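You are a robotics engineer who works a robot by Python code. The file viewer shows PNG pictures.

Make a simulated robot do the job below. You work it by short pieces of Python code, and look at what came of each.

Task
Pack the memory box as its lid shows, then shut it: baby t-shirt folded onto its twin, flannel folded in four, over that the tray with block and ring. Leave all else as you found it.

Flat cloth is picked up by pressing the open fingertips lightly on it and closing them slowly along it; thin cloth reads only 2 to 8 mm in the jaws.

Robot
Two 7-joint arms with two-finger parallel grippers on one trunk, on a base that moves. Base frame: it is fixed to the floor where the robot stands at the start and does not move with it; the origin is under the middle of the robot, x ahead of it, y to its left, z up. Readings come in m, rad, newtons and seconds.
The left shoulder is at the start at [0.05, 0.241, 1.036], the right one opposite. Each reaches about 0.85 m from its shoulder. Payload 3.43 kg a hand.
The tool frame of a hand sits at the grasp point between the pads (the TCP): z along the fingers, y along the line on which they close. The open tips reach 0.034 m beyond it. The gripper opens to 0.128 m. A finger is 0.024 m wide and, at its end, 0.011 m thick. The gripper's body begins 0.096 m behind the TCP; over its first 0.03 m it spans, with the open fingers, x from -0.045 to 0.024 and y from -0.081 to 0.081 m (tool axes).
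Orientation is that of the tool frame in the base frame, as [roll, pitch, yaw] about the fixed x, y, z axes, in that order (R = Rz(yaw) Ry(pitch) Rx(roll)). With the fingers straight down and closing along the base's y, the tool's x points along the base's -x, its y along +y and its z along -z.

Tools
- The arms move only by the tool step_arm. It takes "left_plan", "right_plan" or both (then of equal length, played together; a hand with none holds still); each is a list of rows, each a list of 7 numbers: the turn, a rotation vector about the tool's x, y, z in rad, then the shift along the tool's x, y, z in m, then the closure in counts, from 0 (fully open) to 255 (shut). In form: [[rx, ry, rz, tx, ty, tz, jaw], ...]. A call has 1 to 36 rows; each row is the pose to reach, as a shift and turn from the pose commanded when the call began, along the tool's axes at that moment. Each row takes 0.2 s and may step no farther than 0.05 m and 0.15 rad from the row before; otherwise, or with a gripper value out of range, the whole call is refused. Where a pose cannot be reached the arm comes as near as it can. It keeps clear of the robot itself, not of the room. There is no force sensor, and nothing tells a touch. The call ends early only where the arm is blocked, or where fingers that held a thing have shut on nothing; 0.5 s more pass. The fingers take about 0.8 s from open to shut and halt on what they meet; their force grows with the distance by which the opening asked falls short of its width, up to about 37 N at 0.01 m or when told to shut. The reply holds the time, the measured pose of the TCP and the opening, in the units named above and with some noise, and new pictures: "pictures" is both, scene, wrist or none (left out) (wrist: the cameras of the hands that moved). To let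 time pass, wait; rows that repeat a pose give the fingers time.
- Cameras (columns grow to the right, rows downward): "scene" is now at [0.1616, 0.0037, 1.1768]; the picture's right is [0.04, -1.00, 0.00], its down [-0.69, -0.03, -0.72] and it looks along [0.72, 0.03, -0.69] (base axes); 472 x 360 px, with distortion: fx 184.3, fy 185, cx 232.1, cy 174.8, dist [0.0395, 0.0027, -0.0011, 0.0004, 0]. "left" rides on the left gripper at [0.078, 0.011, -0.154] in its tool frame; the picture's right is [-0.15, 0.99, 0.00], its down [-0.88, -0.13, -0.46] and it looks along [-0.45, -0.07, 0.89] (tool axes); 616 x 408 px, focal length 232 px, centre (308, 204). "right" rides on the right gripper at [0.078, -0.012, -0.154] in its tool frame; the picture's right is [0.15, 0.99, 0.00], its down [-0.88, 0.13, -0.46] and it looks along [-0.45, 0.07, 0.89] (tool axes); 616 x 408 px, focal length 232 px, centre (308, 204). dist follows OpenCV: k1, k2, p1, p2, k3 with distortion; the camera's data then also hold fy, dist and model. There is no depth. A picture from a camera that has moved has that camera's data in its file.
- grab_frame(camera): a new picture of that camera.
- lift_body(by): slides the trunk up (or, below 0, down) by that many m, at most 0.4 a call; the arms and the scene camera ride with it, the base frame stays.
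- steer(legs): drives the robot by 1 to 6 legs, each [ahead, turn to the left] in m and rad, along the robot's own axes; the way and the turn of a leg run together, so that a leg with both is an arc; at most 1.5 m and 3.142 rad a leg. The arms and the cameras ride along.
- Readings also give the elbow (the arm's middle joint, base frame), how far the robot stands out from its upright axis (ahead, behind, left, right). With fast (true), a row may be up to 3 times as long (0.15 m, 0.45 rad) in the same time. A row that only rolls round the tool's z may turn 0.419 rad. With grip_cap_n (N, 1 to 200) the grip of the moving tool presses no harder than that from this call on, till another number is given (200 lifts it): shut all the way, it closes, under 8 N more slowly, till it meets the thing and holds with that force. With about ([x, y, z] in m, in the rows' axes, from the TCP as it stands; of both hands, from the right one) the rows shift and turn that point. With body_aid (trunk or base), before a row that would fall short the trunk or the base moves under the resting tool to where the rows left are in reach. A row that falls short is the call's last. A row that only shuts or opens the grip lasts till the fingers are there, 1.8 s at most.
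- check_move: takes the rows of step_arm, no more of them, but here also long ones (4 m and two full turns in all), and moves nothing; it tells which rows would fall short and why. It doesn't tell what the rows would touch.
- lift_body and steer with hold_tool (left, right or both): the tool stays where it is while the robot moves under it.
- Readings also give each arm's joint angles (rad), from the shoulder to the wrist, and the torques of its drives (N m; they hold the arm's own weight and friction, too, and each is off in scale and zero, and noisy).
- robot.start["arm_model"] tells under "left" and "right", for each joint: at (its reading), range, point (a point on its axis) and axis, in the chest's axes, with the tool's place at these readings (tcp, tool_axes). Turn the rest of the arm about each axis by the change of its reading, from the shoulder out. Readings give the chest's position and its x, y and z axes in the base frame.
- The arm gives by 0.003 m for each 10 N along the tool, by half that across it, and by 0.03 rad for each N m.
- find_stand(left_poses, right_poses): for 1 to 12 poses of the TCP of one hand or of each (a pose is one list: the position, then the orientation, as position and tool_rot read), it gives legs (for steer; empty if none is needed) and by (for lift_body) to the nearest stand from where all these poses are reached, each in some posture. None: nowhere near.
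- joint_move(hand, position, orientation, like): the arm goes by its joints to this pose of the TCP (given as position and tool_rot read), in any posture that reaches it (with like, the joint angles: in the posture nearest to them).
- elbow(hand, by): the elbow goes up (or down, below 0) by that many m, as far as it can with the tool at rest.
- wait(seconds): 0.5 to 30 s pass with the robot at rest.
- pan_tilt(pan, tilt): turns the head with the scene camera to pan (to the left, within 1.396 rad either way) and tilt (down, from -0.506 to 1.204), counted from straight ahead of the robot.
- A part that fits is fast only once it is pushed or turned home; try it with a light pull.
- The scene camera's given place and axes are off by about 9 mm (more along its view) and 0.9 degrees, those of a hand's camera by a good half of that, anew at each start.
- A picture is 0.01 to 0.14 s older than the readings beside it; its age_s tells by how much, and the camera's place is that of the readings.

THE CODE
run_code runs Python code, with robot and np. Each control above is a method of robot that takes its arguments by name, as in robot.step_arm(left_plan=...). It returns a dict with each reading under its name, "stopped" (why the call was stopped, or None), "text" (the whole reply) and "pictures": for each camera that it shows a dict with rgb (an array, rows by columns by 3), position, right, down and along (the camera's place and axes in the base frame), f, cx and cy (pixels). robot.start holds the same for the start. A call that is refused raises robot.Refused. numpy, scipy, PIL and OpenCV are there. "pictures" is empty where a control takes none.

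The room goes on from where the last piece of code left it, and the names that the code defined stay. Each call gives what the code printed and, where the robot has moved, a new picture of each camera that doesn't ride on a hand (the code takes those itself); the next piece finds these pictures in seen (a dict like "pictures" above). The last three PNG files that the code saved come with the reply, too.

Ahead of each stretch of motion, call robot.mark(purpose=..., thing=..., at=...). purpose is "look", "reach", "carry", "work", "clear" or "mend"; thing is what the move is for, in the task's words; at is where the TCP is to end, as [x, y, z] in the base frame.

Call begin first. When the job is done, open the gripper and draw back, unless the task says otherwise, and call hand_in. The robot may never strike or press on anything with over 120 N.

Request:
begin()

```text
The code runs in /workdir/runs/start0.
time_s: 0.0
left_position: [0.4978, 0.1019, 1.0049]
left_tool_rot: [-3.14, -0.002, -3.142]
left_finger_gap: 0.1281
left_joint angles: [2.131, 0.344, -1.784, 1.288, 2.079, -1.705, 0.922]
left_joint torques: [13.31, 0.22, 5.1, -2.92, -0.05, -0.02, -0.03]
left_elbow: [0.305, 0.327, 1.191]
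right_position: [0.3471, -0.2711, 0.9283]
right_tool_rot: [3.142, 0.002, -3.142]
right_finger_gap: 0.1281
right_joint angles: [2.147, 1.134, -1.763, 2.154, -1.189, 1.714, -2.119]
right_joint torques: [8.45, -4.64, 5.04, -2.87, 0.02, 0.16, 0.07]
right_elbow: [0.177, -0.5141, 1.114]
trunk travel left (down, up): [-0.207, 0.194]
robot x, y, heading: [0.0001, -0.0003, 0.003]
stands out: [0.55, 0.28, 0.4, 0.58]
chest position: [0.0, 0.0, 1.0359]
chest axes: [[1.0, 0.0, 0.0], [0.0, 1.0, 0.0], [0.0, 0.0, 1.0]]
head pan, tilt: [0.04, 0.761]
at 0 s; pictures: scene
```

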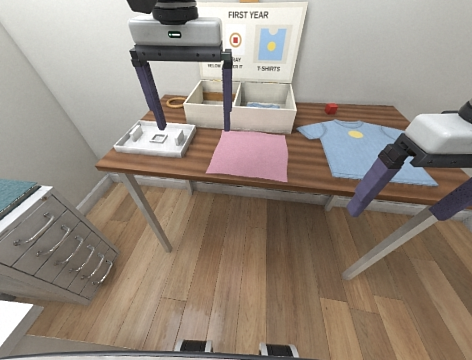

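```python
import numpy as np, cv2
from PIL import Image
print(robot.start.keys())
print({k:v for k,v in robot.start.items() if k not in('pictures','text')})
def save(p,name,s=1):
    im=Image.fromarray(p['rgb'] if isinstance(p,dict) else p)
    if s!=1: im=im.resize((int(im.width*s),int(im.height*s)),Image.LANCZOS)
    im.save(name)
P={}
for c in ['scene','left','right']:
    r=robot.grab_frame(camera=c)
    print(r.keys())
    p=r['pictures'][c]; P[c]=p
    print({k:v for k,v in p.items() if k!='rgb'})
    save(p,c+'.png',3 if c=='scene' else 2)
```

```text
dict_keys(['stopped', 'text', 'time_s', 'left_position', 'left_tool_rot', 'left_finger_gap', 'left_joint angles', 'left_joint torques', 'left_elbow', 'right_position', 'right_tool_rot', 'right_finger_gap', 'right_joint angles', 'right_joint torques', 'right_elbow', 'trunk travel left (down, up)', 'robot x, y, heading', 'stands out', 'chest position', 'chest axes', 'head pan, tilt', 'pictures', 'arm_model'])
{'stopped': None, 'time_s': 0.0, 'left_position': [0.4978, 0.1019, 1.0049], 'left_tool_rot': [-3.14, -0.002, -3.142], 'left_finger_gap': 0.1281, 'left_joint angles': [2.131, 0.344, -1.784, 1.288, 2.079, -1.705, 0.922], 'left_joint torques': [13.31, 0.22, 5.1, -2.92, -0.05, -0.02, -0.03], 'left_elbow': [0.305, 0.327, 1.191], 'right_position': [0.3471, -0.2711, 0.9283], 'right_tool_rot': [3.142, 0.002, -3.142], 'right_finger_gap': 0.1281, 'right_joint angles': [2.147, 1.134, -1.763, 2.154, -1.189, 1.714, -2.119], 'right_joint torques': [8.45, -4.64, 5.04, -2.87, 0.02, 0.16, 0.07], 'right_elbow': [0.177, -0.5141, 1.114], 'trunk travel left (down, up)': [-0.207, 0.194], 'robot x, y, heading': [0.0001, -0.0003, 0.003], 'stands out': [0.55, 0.28, 0.4, 0.58], 'chest position': [0.0, 0.0, 1.0359], 'chest axes': [[1.0, 0.0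, 0.0], [0.0, 1.0, 0.0], [0.0, 0.0, 1.0]], 'head pan, tilt': [0.04, 0.761], 'arm_model': {'left': {'at': [2.13035, 0.344, -1.78442, 1.28788, 2.07921, -1.70606, 0.92188], 'range': [[-1.15192, 2.96706], [-0.40143, 2.56563], [-2.56563, 2.56563], [0.03491, 2.51327], [-2.86234, 2.86234], [-2.00713, 2.00713], [-3.00197, 3.00197]], 'point': [[0.05, 0.1768, 0.0], [0.05, 0.2412, 0.0], [0.1242, 0.2725, 0.0465], [0.3052, 0.3273, 0.1548], [0.3758, 0.2631, 0.1774], [0.498, 0.1021, 0.2049], [0.4979, 0.1021, 0.1499]], 'axis': [[0.0, -1.0, 0.0], [-0.5308, 0.0, 0.8475], [-0.7979, -0.3372, -0.4997], [0.4581, 0.1995, -0.8662], [-0.599, 0.7893, -0.135], [-0.7967, -0.6044, 0.0013], [0.0009, 0.0009, 1.0]], 'slides': [False, False, False, False, False, False, False], 'tcp': [0.4978, 0.1019, -0.0311], 'tool_axes': [[-1.0, -0.0001, 0.0009], [-0.0001, 1.0, -0.0009], [-0.0009, -0.0009, -1.0]]}, 'right': {'at': [2.14606, 1.13534, -1.76261, 2.15356, -1.18927, 1.71461, -2.119], 'range': [[-1.15192, 2.96706], [-0.40143, 2.56563], [-2.56563, 2.56563], [0.03491, 2.51327], [-2.86234, 2.86234], [-2.00713, 2.00713], [-3.00197, 3.00197]], 'point': [[0.05, -0.1767, 0.0], [0.05, -0.2411, 0.0], [0.0829, -0.3255, 0.0213], [0.1767, -0.5139, 0.0776], [0.2415, -0.4434, 0.0989], [0.3466, -0.2711, 0.1284], [0.3467, -0.2711, 0.0734]], 'axis': [[0.0, -1.0, 0.0], [0.544, 0.0, -0.8391], [0.354, -0.9067, 0.2295], [-0.389, 0.0804, 0.9177], [0.5153, 0.8448, 0.1444], [-0.8536, 0.5209, -0.0017], [0.0021, 0.0001, -1.0]], 'slides': [False, False, False, False, False, False, False], 'tcp': [0.3471, -0.2711, -0.1076], 'tool_axes': [[-1.0, -0.0002, -0.0021], [-0.0002, 1.0, 0.0001], [0.0021, 0.0001, -1.0]]}}}
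dict_keys(['stopped', 'text', 'taken', 'pictures'])
{'position': array([0.1616, 0.0037, 1.1768]), 'right': array([ 0.0399, -0.9992,  0.    ]), 'down': array([-0.6893, -0.0275, -0.724 ]), 'along': array([ 0.7234,  0.0289, -0.6898]), 'f': 184.3, 'cx': 232.1, 'cy': 174.8, 'fy': 185.0, 'dist': array([ 0.0395,  0.0027, -0.0011,  0.0004,  0.    ]), 'model': 'radial', 'age_s': 0.094}
dict_keys(['stopped', 'text', 'taken', 'pictures'])
{'position': array([0.4211, 0.1132, 1.159 ]), 'right': array([ 0.1462,  0.9892, -0.001 ]), 'down': array([ 0.8806, -0.1296,  0.4558]), 'along': array([ 0.4508, -0.0675, -0.8901]), 'f': 232.4, 'cx': 308.0, 'cy': 204.0, 'age_s': 0.081}
dict_keys(['stopped', 'text', 'taken', 'pictures'])
{'position': array([ 0.2677, -0.2822,  1.0819]), 'right': array([-1.469e-01,  9.892e-01, -5.000e-04]), 'down': array([0.8791, 0.1308, 0.4584]), 'along': array([ 0.4535,  0.0669, -0.8888]), 'f': 232.4, 'cx': 308.0, 'cy': 204.0, 'age_s': 0.102}
at 0 s; pictures: scene.png, left.png, right.png
```

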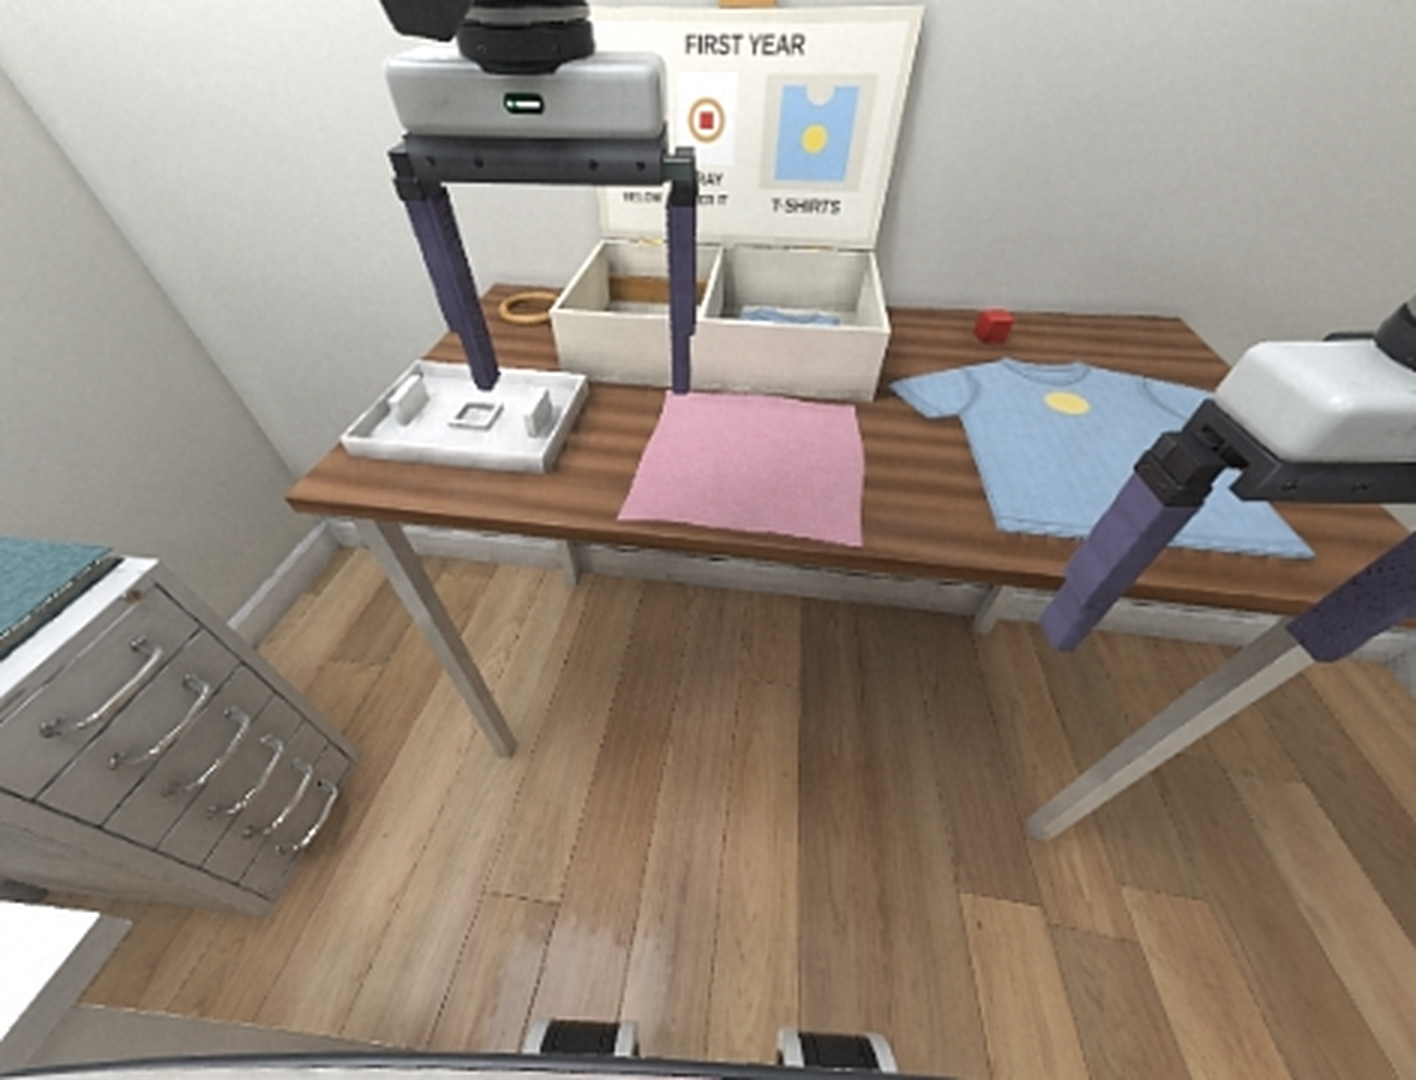

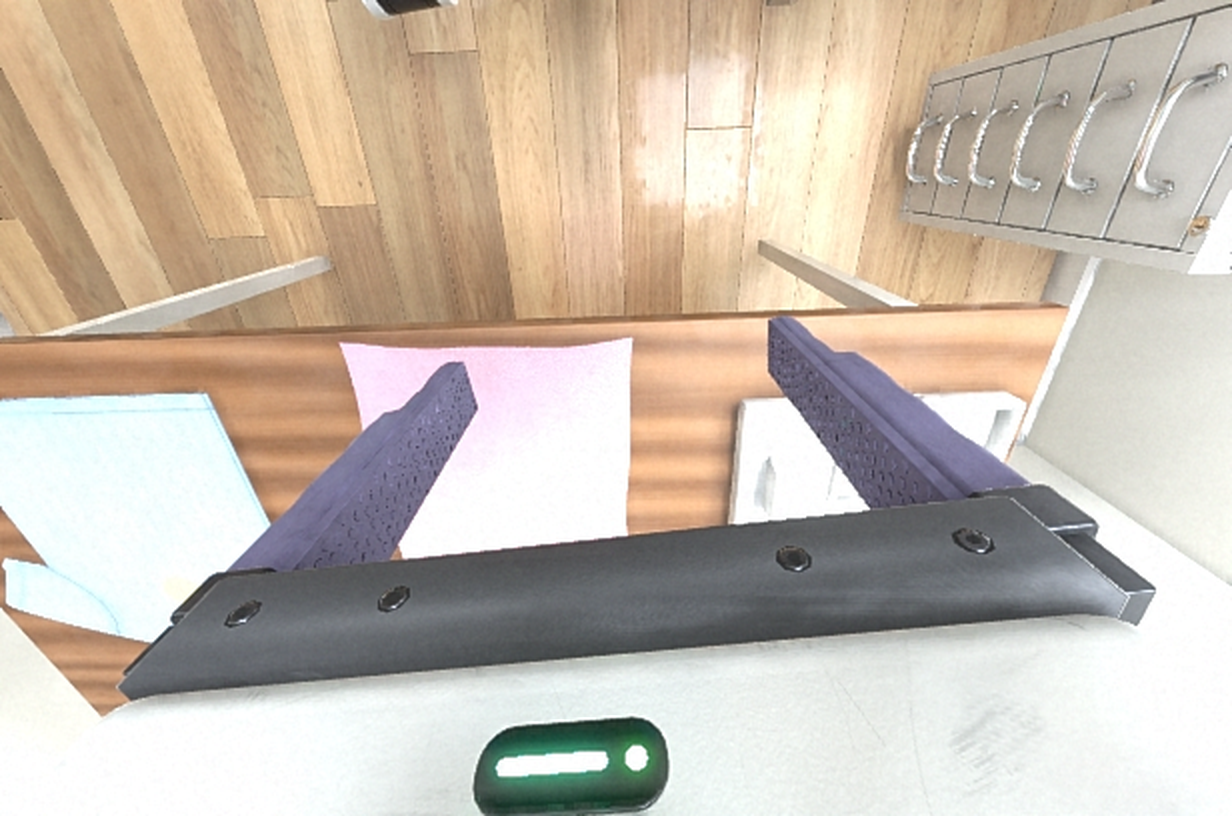

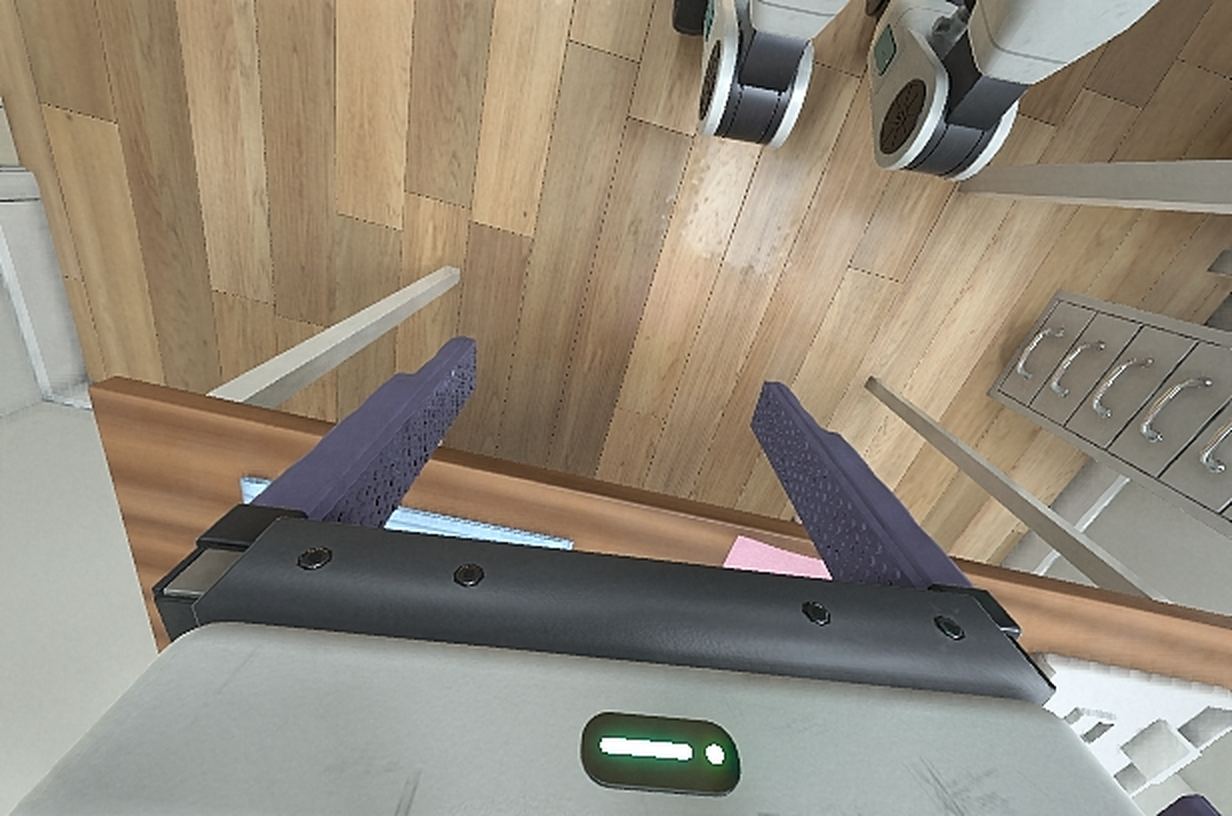

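```python
from scipy.spatial.transform import Rotation as Rot
np.set_printoptions(precision=4,suppress=True,linewidth=150)
def ray(p,u,v):
    fy=p.get('fy',p['f'])
    if 'dist' in p and p['dist'] is not None:
        K=np.array([[p['f'],0,p['cx']],[0,fy,p['cy']],[0,0,1.]])
        x,y=cv2.undistortPoints(np.array([[[u,v]]],float),K,np.array(p['dist'],float))[0,0]
    else:
        x,y=(u-p['cx'])/p['f'],(v-p['cy'])/fy
    d=np.array(p['along'])+x*np.array(p['right'])+y*np.array(p['down'])
    return np.array(p['position'],float),d/np.linalg.norm(d)
def onz(p,u,v,z):
    o,d=ray(p,u,v); return o+d*(z-o[2])/d[2]
def tri(*obs):
    A=np.zeros((3,3));b=np.zeros(3);rs=[]
    for p,u,v in obs:
        o,d=ray(p,u,v);M=np.eye(3)-np.outer(d,d);A+=M;b+=M@o;rs.append((o,M))
    x=np.linalg.solve(A,b)
    return x,np.array([np.linalg.norm(M@(x-o)) for o,M in rs])
def proj(p,X):
    X=np.atleast_2d(np.array(X,float))-p['position']
    c=np.stack([X@p['right'],X@p['down'],X@p['along']],1)
    x,y=c[:,0]/c[:,2],c[:,1]/c[:,2]
    if 'dist' in p and p['dist'] is not None:
        k1,k2,p1,p2,k3=p['dist'];r2=x*x+y*y;f=1+k1*r2+k2*r2**2+k3*r2**3
        x,y=x*f+2*p1*x*y+p2*(r2+2*x*x),y*f+p1*(r2+2*y*y)+2*p2*x*y
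    return np.stack([p['f']*x+p['cx'],p.get('fy',p['f'])*y+p['cy']],1)
def avg(c,n=6):
    ps=[robot.grab_frame(camera=c)['pictures'][c] for _ in range(n)]
    p=dict(ps[-1]); p['rgb']=np.clip(np.mean([q['rgb'].astype(float) for q in ps],0)+.5,0,255).astype(np.uint8); return p
def crop(p,name,u0,v0,u1,v1,s=6,grid=10,gamma=1.0):
    rgb=p['rgb']
    if gamma!=1: rgb=(255*(rgb/255.)**gamma).astype(np.uint8)
    im=np.array(Image.fromarray(rgb[v0:v1,u0:u1]).resize(((u1-u0)*s,(v1-v0)*s),Image.BICUBIC)).copy()
    if grid:
        for u in range((u0//grid+1)*grid,u1,grid):
            x=int((u-u0+.5)*s); cv2.line(im,(x,0),(x,8),(255,0,0),1); cv2.putText(im,str(u),(x-12,20),0,.38,(255,0,0),1)
        for v in range((v0//grid+1)*grid,v1,grid):
            y=int((v-v0+.5)*s); cv2.line(im,(0,y),(8,y),(255,0,0),1); cv2.putText(im,str(v),(10,y+4),0,.38,(255,0,0),1)
    Image.fromarray(im).save(name)
def un(u,v,s,u0=0,v0=0): return ((u+.5)/s-.5+u0,(v+.5)/s-.5+v0)
S0=avg('scene',10);L0=avg('left');R0=avg('right')
for a,b in [((619,518),(632,338)),((862,545),(340,342)),((287,497),(1066,307)),((998,529),(207,394))]:
    print(tri((S0,*un(*a,3)),(L0,*un(*b,2))))
print(tri((S0,*un(862,545,3)),(L0,*un(340,342,2)),(R0,*un(738,535,2))))
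print(tri((S0,*un(1313,555,3)),(R0,*un(241,477,2))))
crop(S0,'a.png',170,0,320,140,9)
crop(S0,'b.png',90,80,300,190,7)
crop(S0,'c.png',280,90,472,210,7)
```

```text
(array([0.5376, 0.1003, 0.8213]), array([0.0082, 0.0082]))
(array([ 0.5091, -0.1224,  0.82  ]), array([0.0081, 0.0081]))
(array([0.5563, 0.4178, 0.8241]), array([0.0042, 0.0042]))
(array([ 0.5359, -0.2499,  0.8182]), array([0.0075, 0.0075]))
(array([ 0.5212, -0.1379,  0.7942]), array([0.0147, 0.0103, 0.0083]))
(array([ 0.5316, -0.5372,  0.7915]), array([0.0123, 0.0123]))
at 0 s; pictures: a.png, b.png, c.png
```

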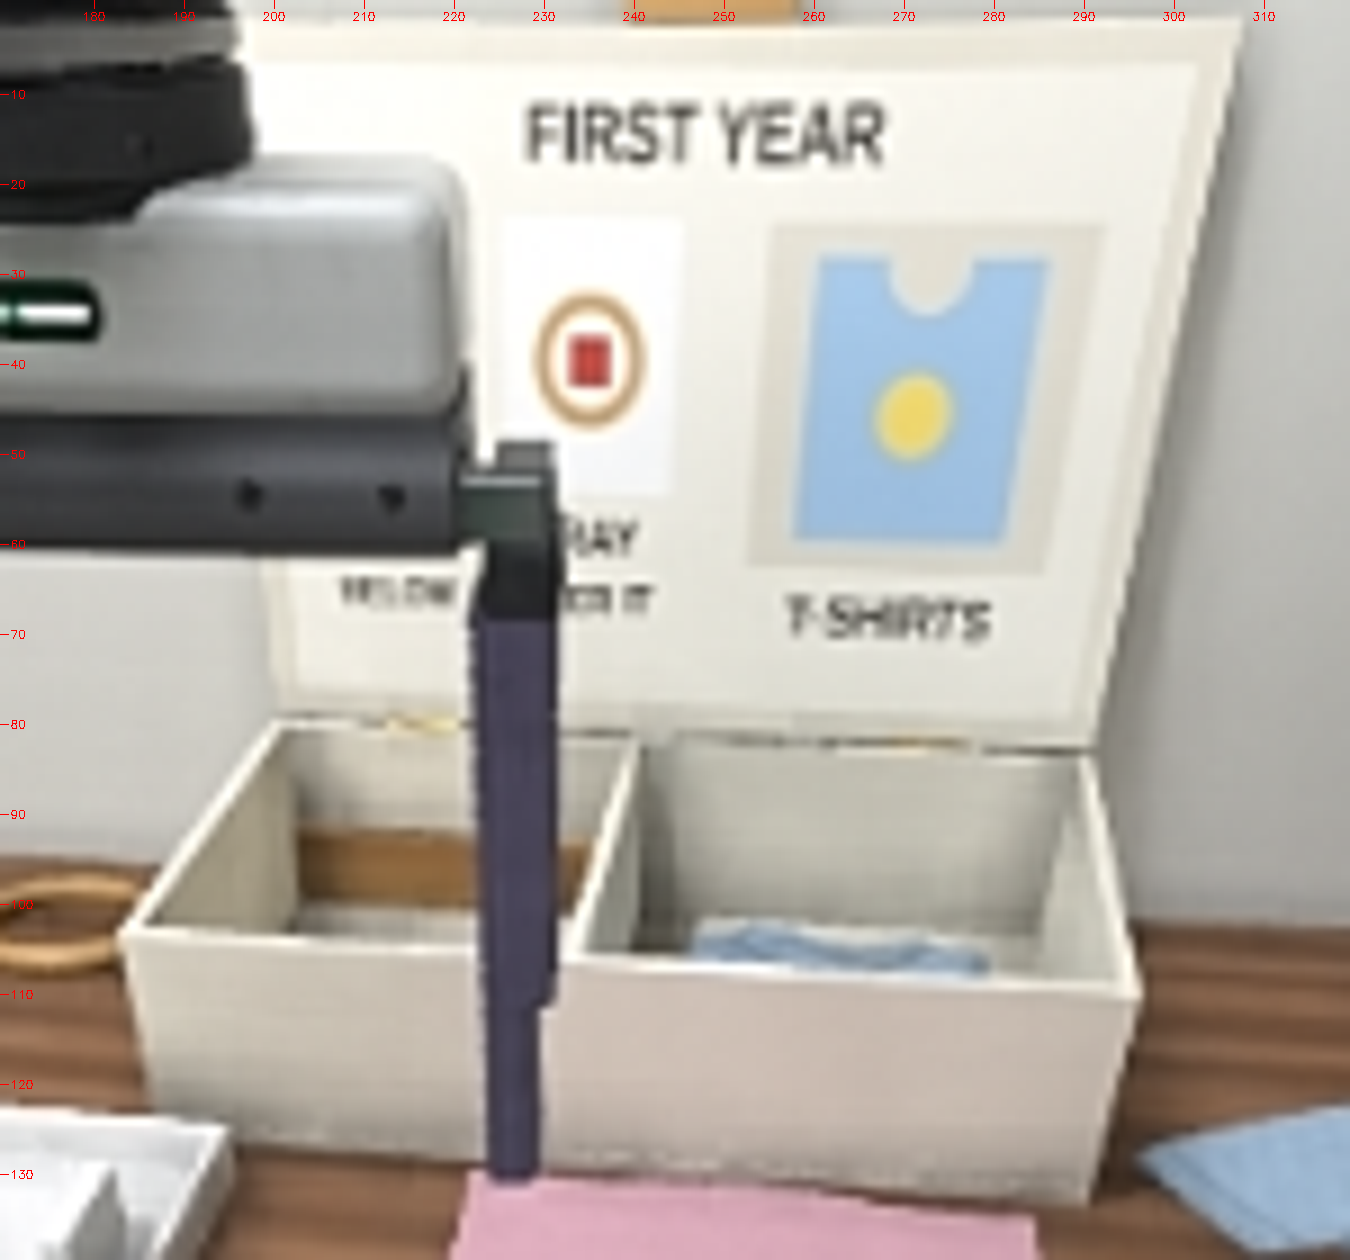

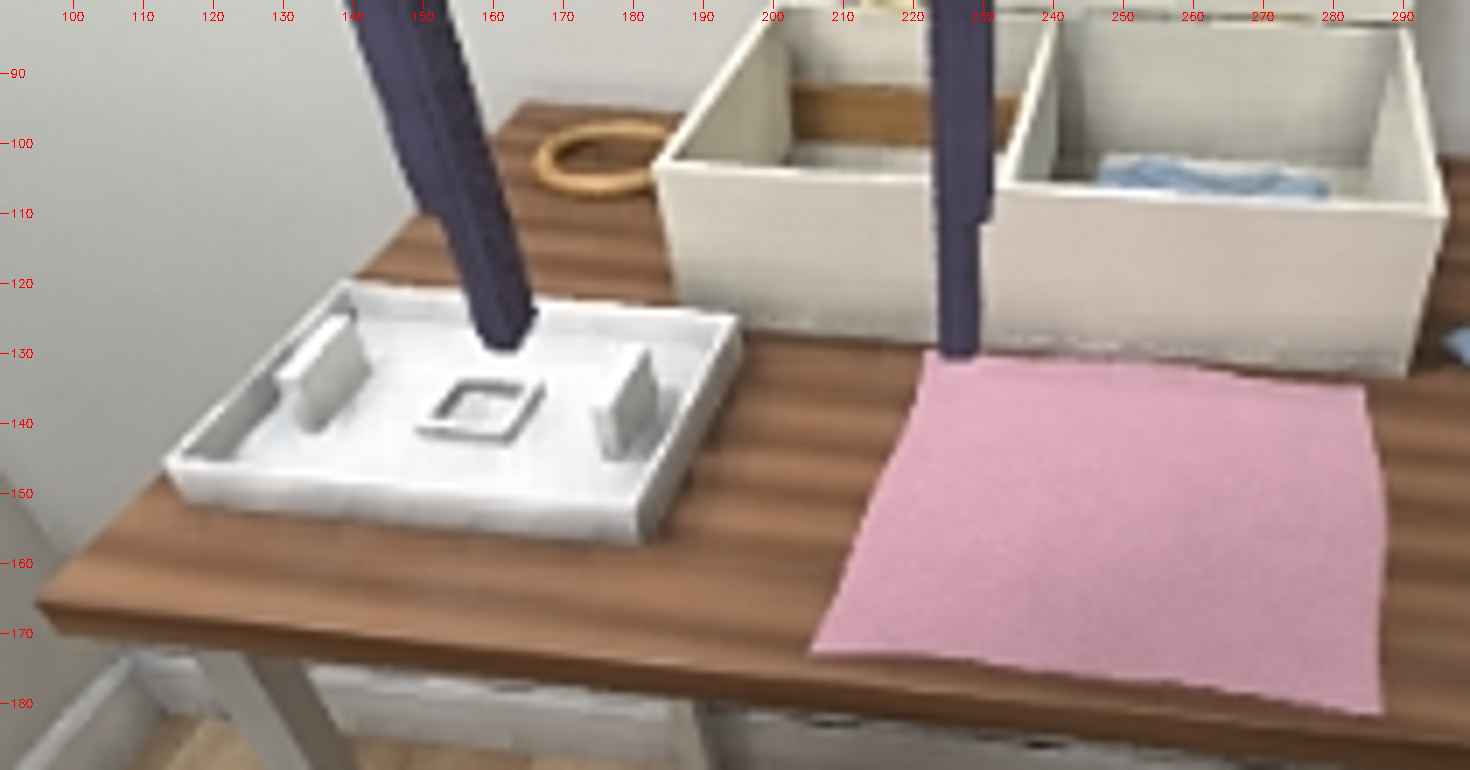

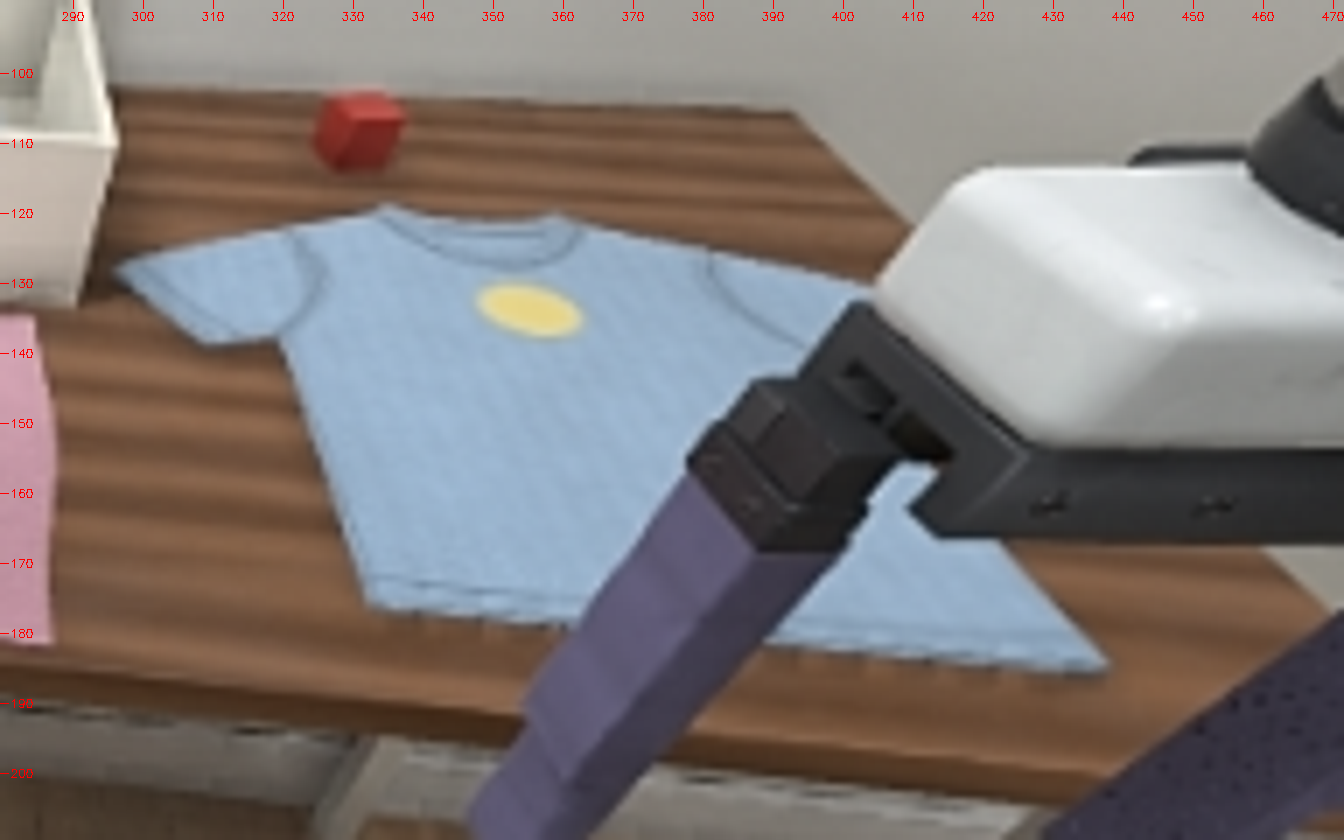

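```python
def pose(r,h): return np.array(r[h+'_position'],float),Rot.from_euler('xyz',r[h+'_tool_rot']).as_matrix()
def tips(r,h):
    p,R=pose(r,h);g=r[h+'_finger_gap']/2
    return np.array([p+R@np.array([x,s*y,0.034]) for s in(-1,1) for x,y in((.012,g),(.012,g+.011),(-.012,g+.011),(-.012,g))])
def ov(p,pts,u0,v0,u1,v1,s=8,closed=None):
    im=np.array(Image.fromarray(p['rgb'][v0:v1,u0:u1]).resize(((u1-u0)*s,(v1-v0)*s),Image.BICUBIC)).copy()
    for q in proj(p,pts):
        cv2.circle(im,(int((q[0]-u0+.5)*s),int((q[1]-v0+.5)*s)),3,(255,0,0),-1)
    return im
st=robot.start
tl,tr=tips(st,'left'),tips(st,'right')
print(proj(L0,tl),proj(R0,tr),proj(S0,tl),proj(S0,tr))
Image.fromarray(np.vstack([np.hstack([ov(L0,tl,200,150,260,220,10),ov(L0,tl,365,140,425,210,10)]),np.hstack([ov(R0,tr,200,150,260,220,10),ov(R0,tr,360,170,420,240,10)])])).save('a.png')
Image.fromarray(np.vstack([np.hstack([ov(S0,tl,140,100,180,140,15),ov(S0,tl,210,100,250,140,15)]),np.hstack([ov(S0,tr,335,185,375,225,15),ov(S0,tr,420,190,460,230,15)])])).save('b.png')
crop(R0,'c.png',320,0,616,200,4,20)
```

```text
[[233.0992 182.0727]
 [220.8639 183.794 ]
 [229.121  207.8481]
 [240.7587 206.2969]
 [382.3495 161.0752]
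 [395.7764 159.1862]
 [395.0862 185.7263]
 [382.3769 187.4204]] [[233.4027 163.6629]
 [220.0168 161.7734]
 [220.6652 188.0923]
 [233.3396 189.7863]
 [382.063  184.6471]
 [394.239  186.3659]
 [386.0312 210.1939]
 [374.4456 208.6455]] [[221.7568 137.7694]
 [227.1314 137.8843]
 [227.8018 131.7236]
 [222.6603 131.6187]
 [159.4484 136.232 ]
 [154.0914 136.0823]
 [157.9446 130.047 ]
 [163.065  130.1884]] [[448.9929 233.8762]
 [456.9643 234.3341]
 [444.1064 220.9314]
 [436.7064 220.569 ]
 [362.5815 229.2852]
 [355.606  228.9458]
 [349.3641 216.5786]
 [355.9242 216.8593]]
at 0 s; pictures: a.png, b.png, c.png
```

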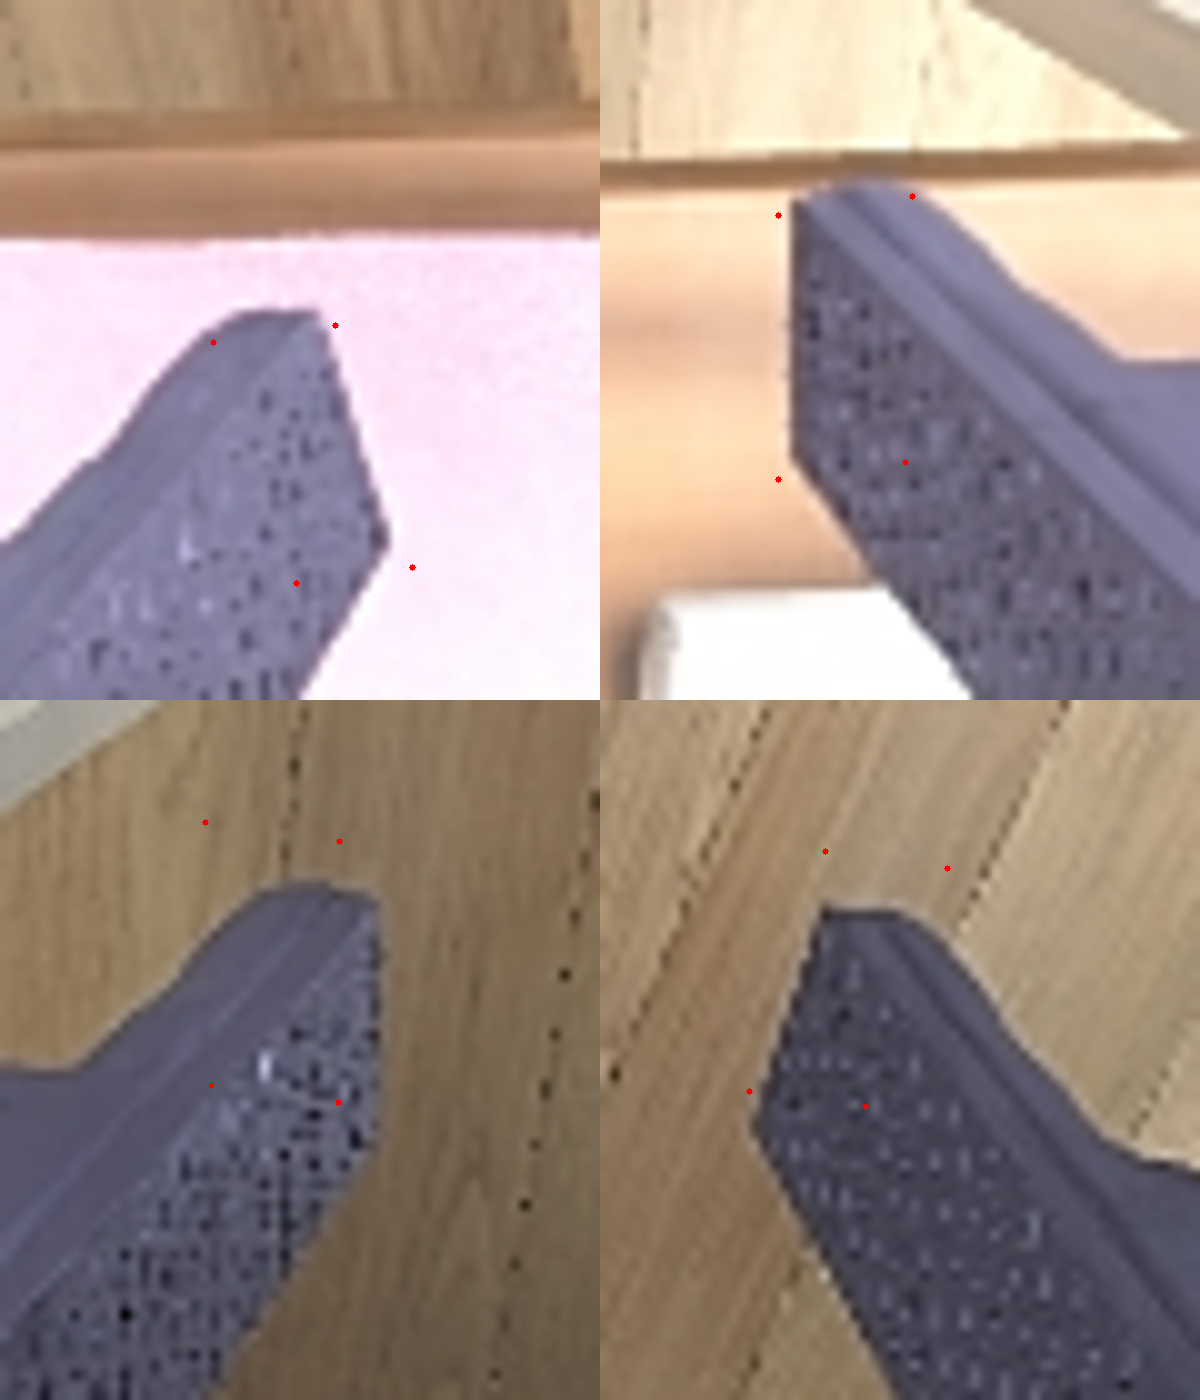

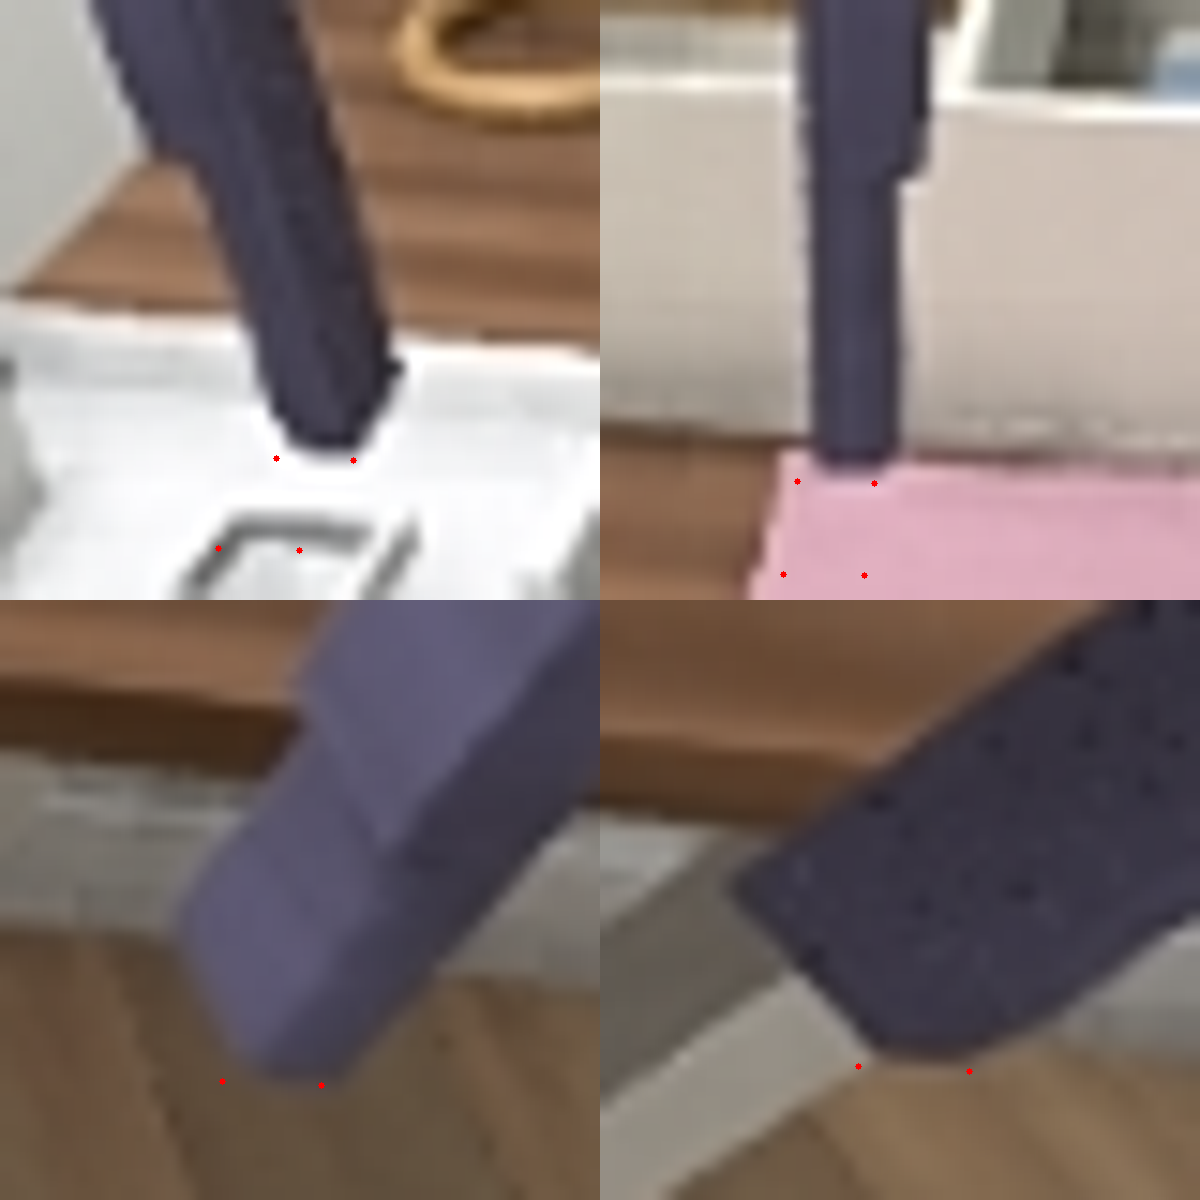

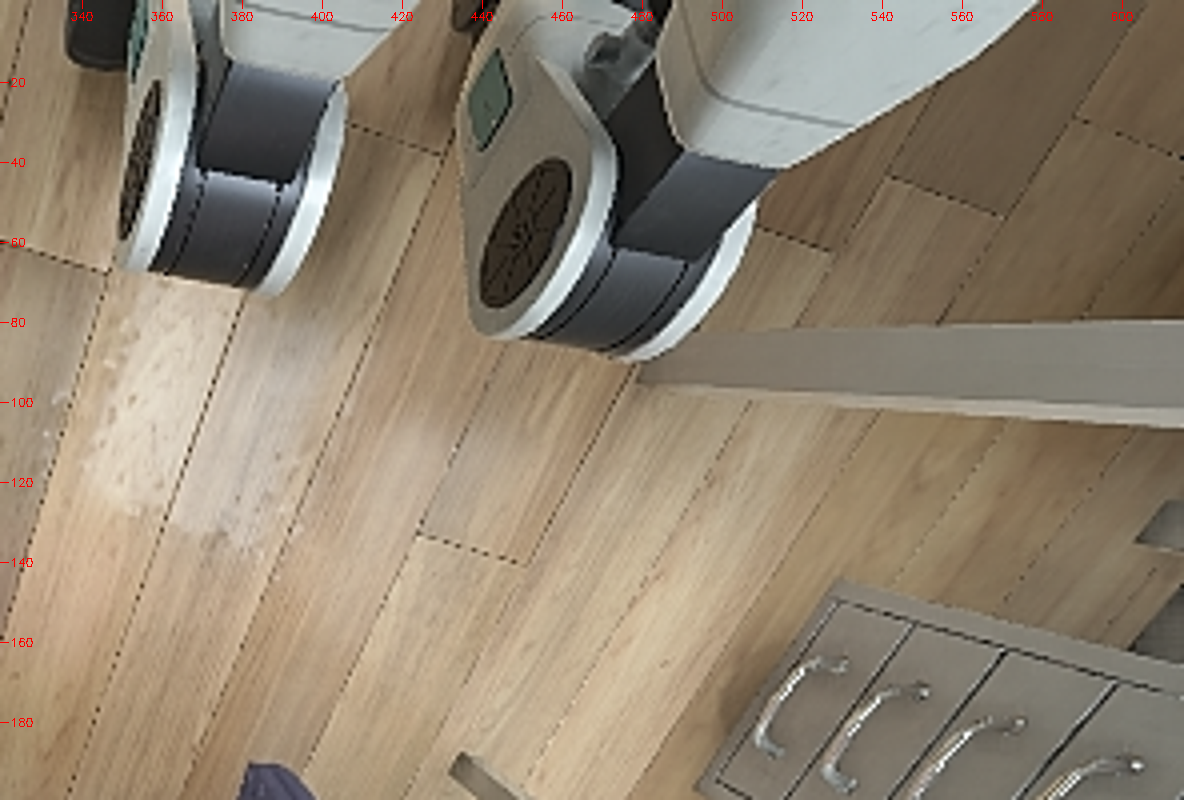

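```python
def tiles(items,name,w=12,s=12,cols=6,gamma=1.0):
    # items: (pic,u,v,label): zoomed tiles with a cross at (u,v)
    T=[]
    for it in items:
        p,u,v=it[:3]
        M=np.array([[1/s,0,u-w],[0,1/s,v-w]])
        im=cv2.warpAffine(p['rgb'],M,(2*w*s,2*w*s),flags=cv2.INTER_CUBIC|cv2.WARP_INVERSE_MAP)
        if gamma!=1: im=(255*(im/255.)**gamma).astype(np.uint8)
        c=w*s
        for d in(-1,1):
            cv2.line(im,(c+d*5,c),(c+d*18,c),(255,0,0),1);cv2.line(im,(c,c+d*5),(c,c+d*18),(255,0,0),1)
        cv2.putText(im,(it[3] if len(it)>3 else '')+' %.1f,%.1f'%(u,v),(3,14),0,.45,(0,120,0),1)
        im[-2:]=0;im[:,-2:]=0
        T.append(im)
    while len(T)%cols:T.append(np.zeros_like(T[0]))
    Image.fromarray(np.vstack([np.hstack(T[i:i+cols]) for i in range(0,len(T),cols)])).save(name)
C={'S':S0,'L':L0,'R':R0}
obs={
'fl_nl':{'S':(205,172.5),'L':(316,168.5)},
'fl_nr':{'S':(286.7,181.2),'L':(169.5,170.5),'R':(368.7,267.2)},
'tab_nl':{'S':(94.7,165.5),'L':(533,153.5)},
'hem_l':{'S':(331.7,175.7),'L':(103.2,196.7)},
'hem_r':{'S':(437.8,184.5),'R':(120.2,238.2)},
'leg_l':{'S':(169.5,252),'L':(379.5,120),'R':(434.5,187.5)},
'leg_r':{'S':(345.5,280),'L':(162,127.5),'R':(225.5,132.5)},
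'tray_nl':{'S':(112.8,145.3),'L':(512.5,200)},
'tray_nr':{'S':(180.5,152.3),'L':(368.7,200.5)},
'cab':{'S':(88,304.5),'L':(465.5,35),'R':(528.5,144.5)},
}
tiles([(C[c],*uv,k+c) for k,d in obs.items() for c,uv in d.items()],'a.png',10,12,6)
crop(S0,'b.png',130,220,400,360,5,10)
crop(L0,'c.png',90,0,410,150,4,20)
```

```text
at 0 s; pictures: a.png, b.png, c.png
```

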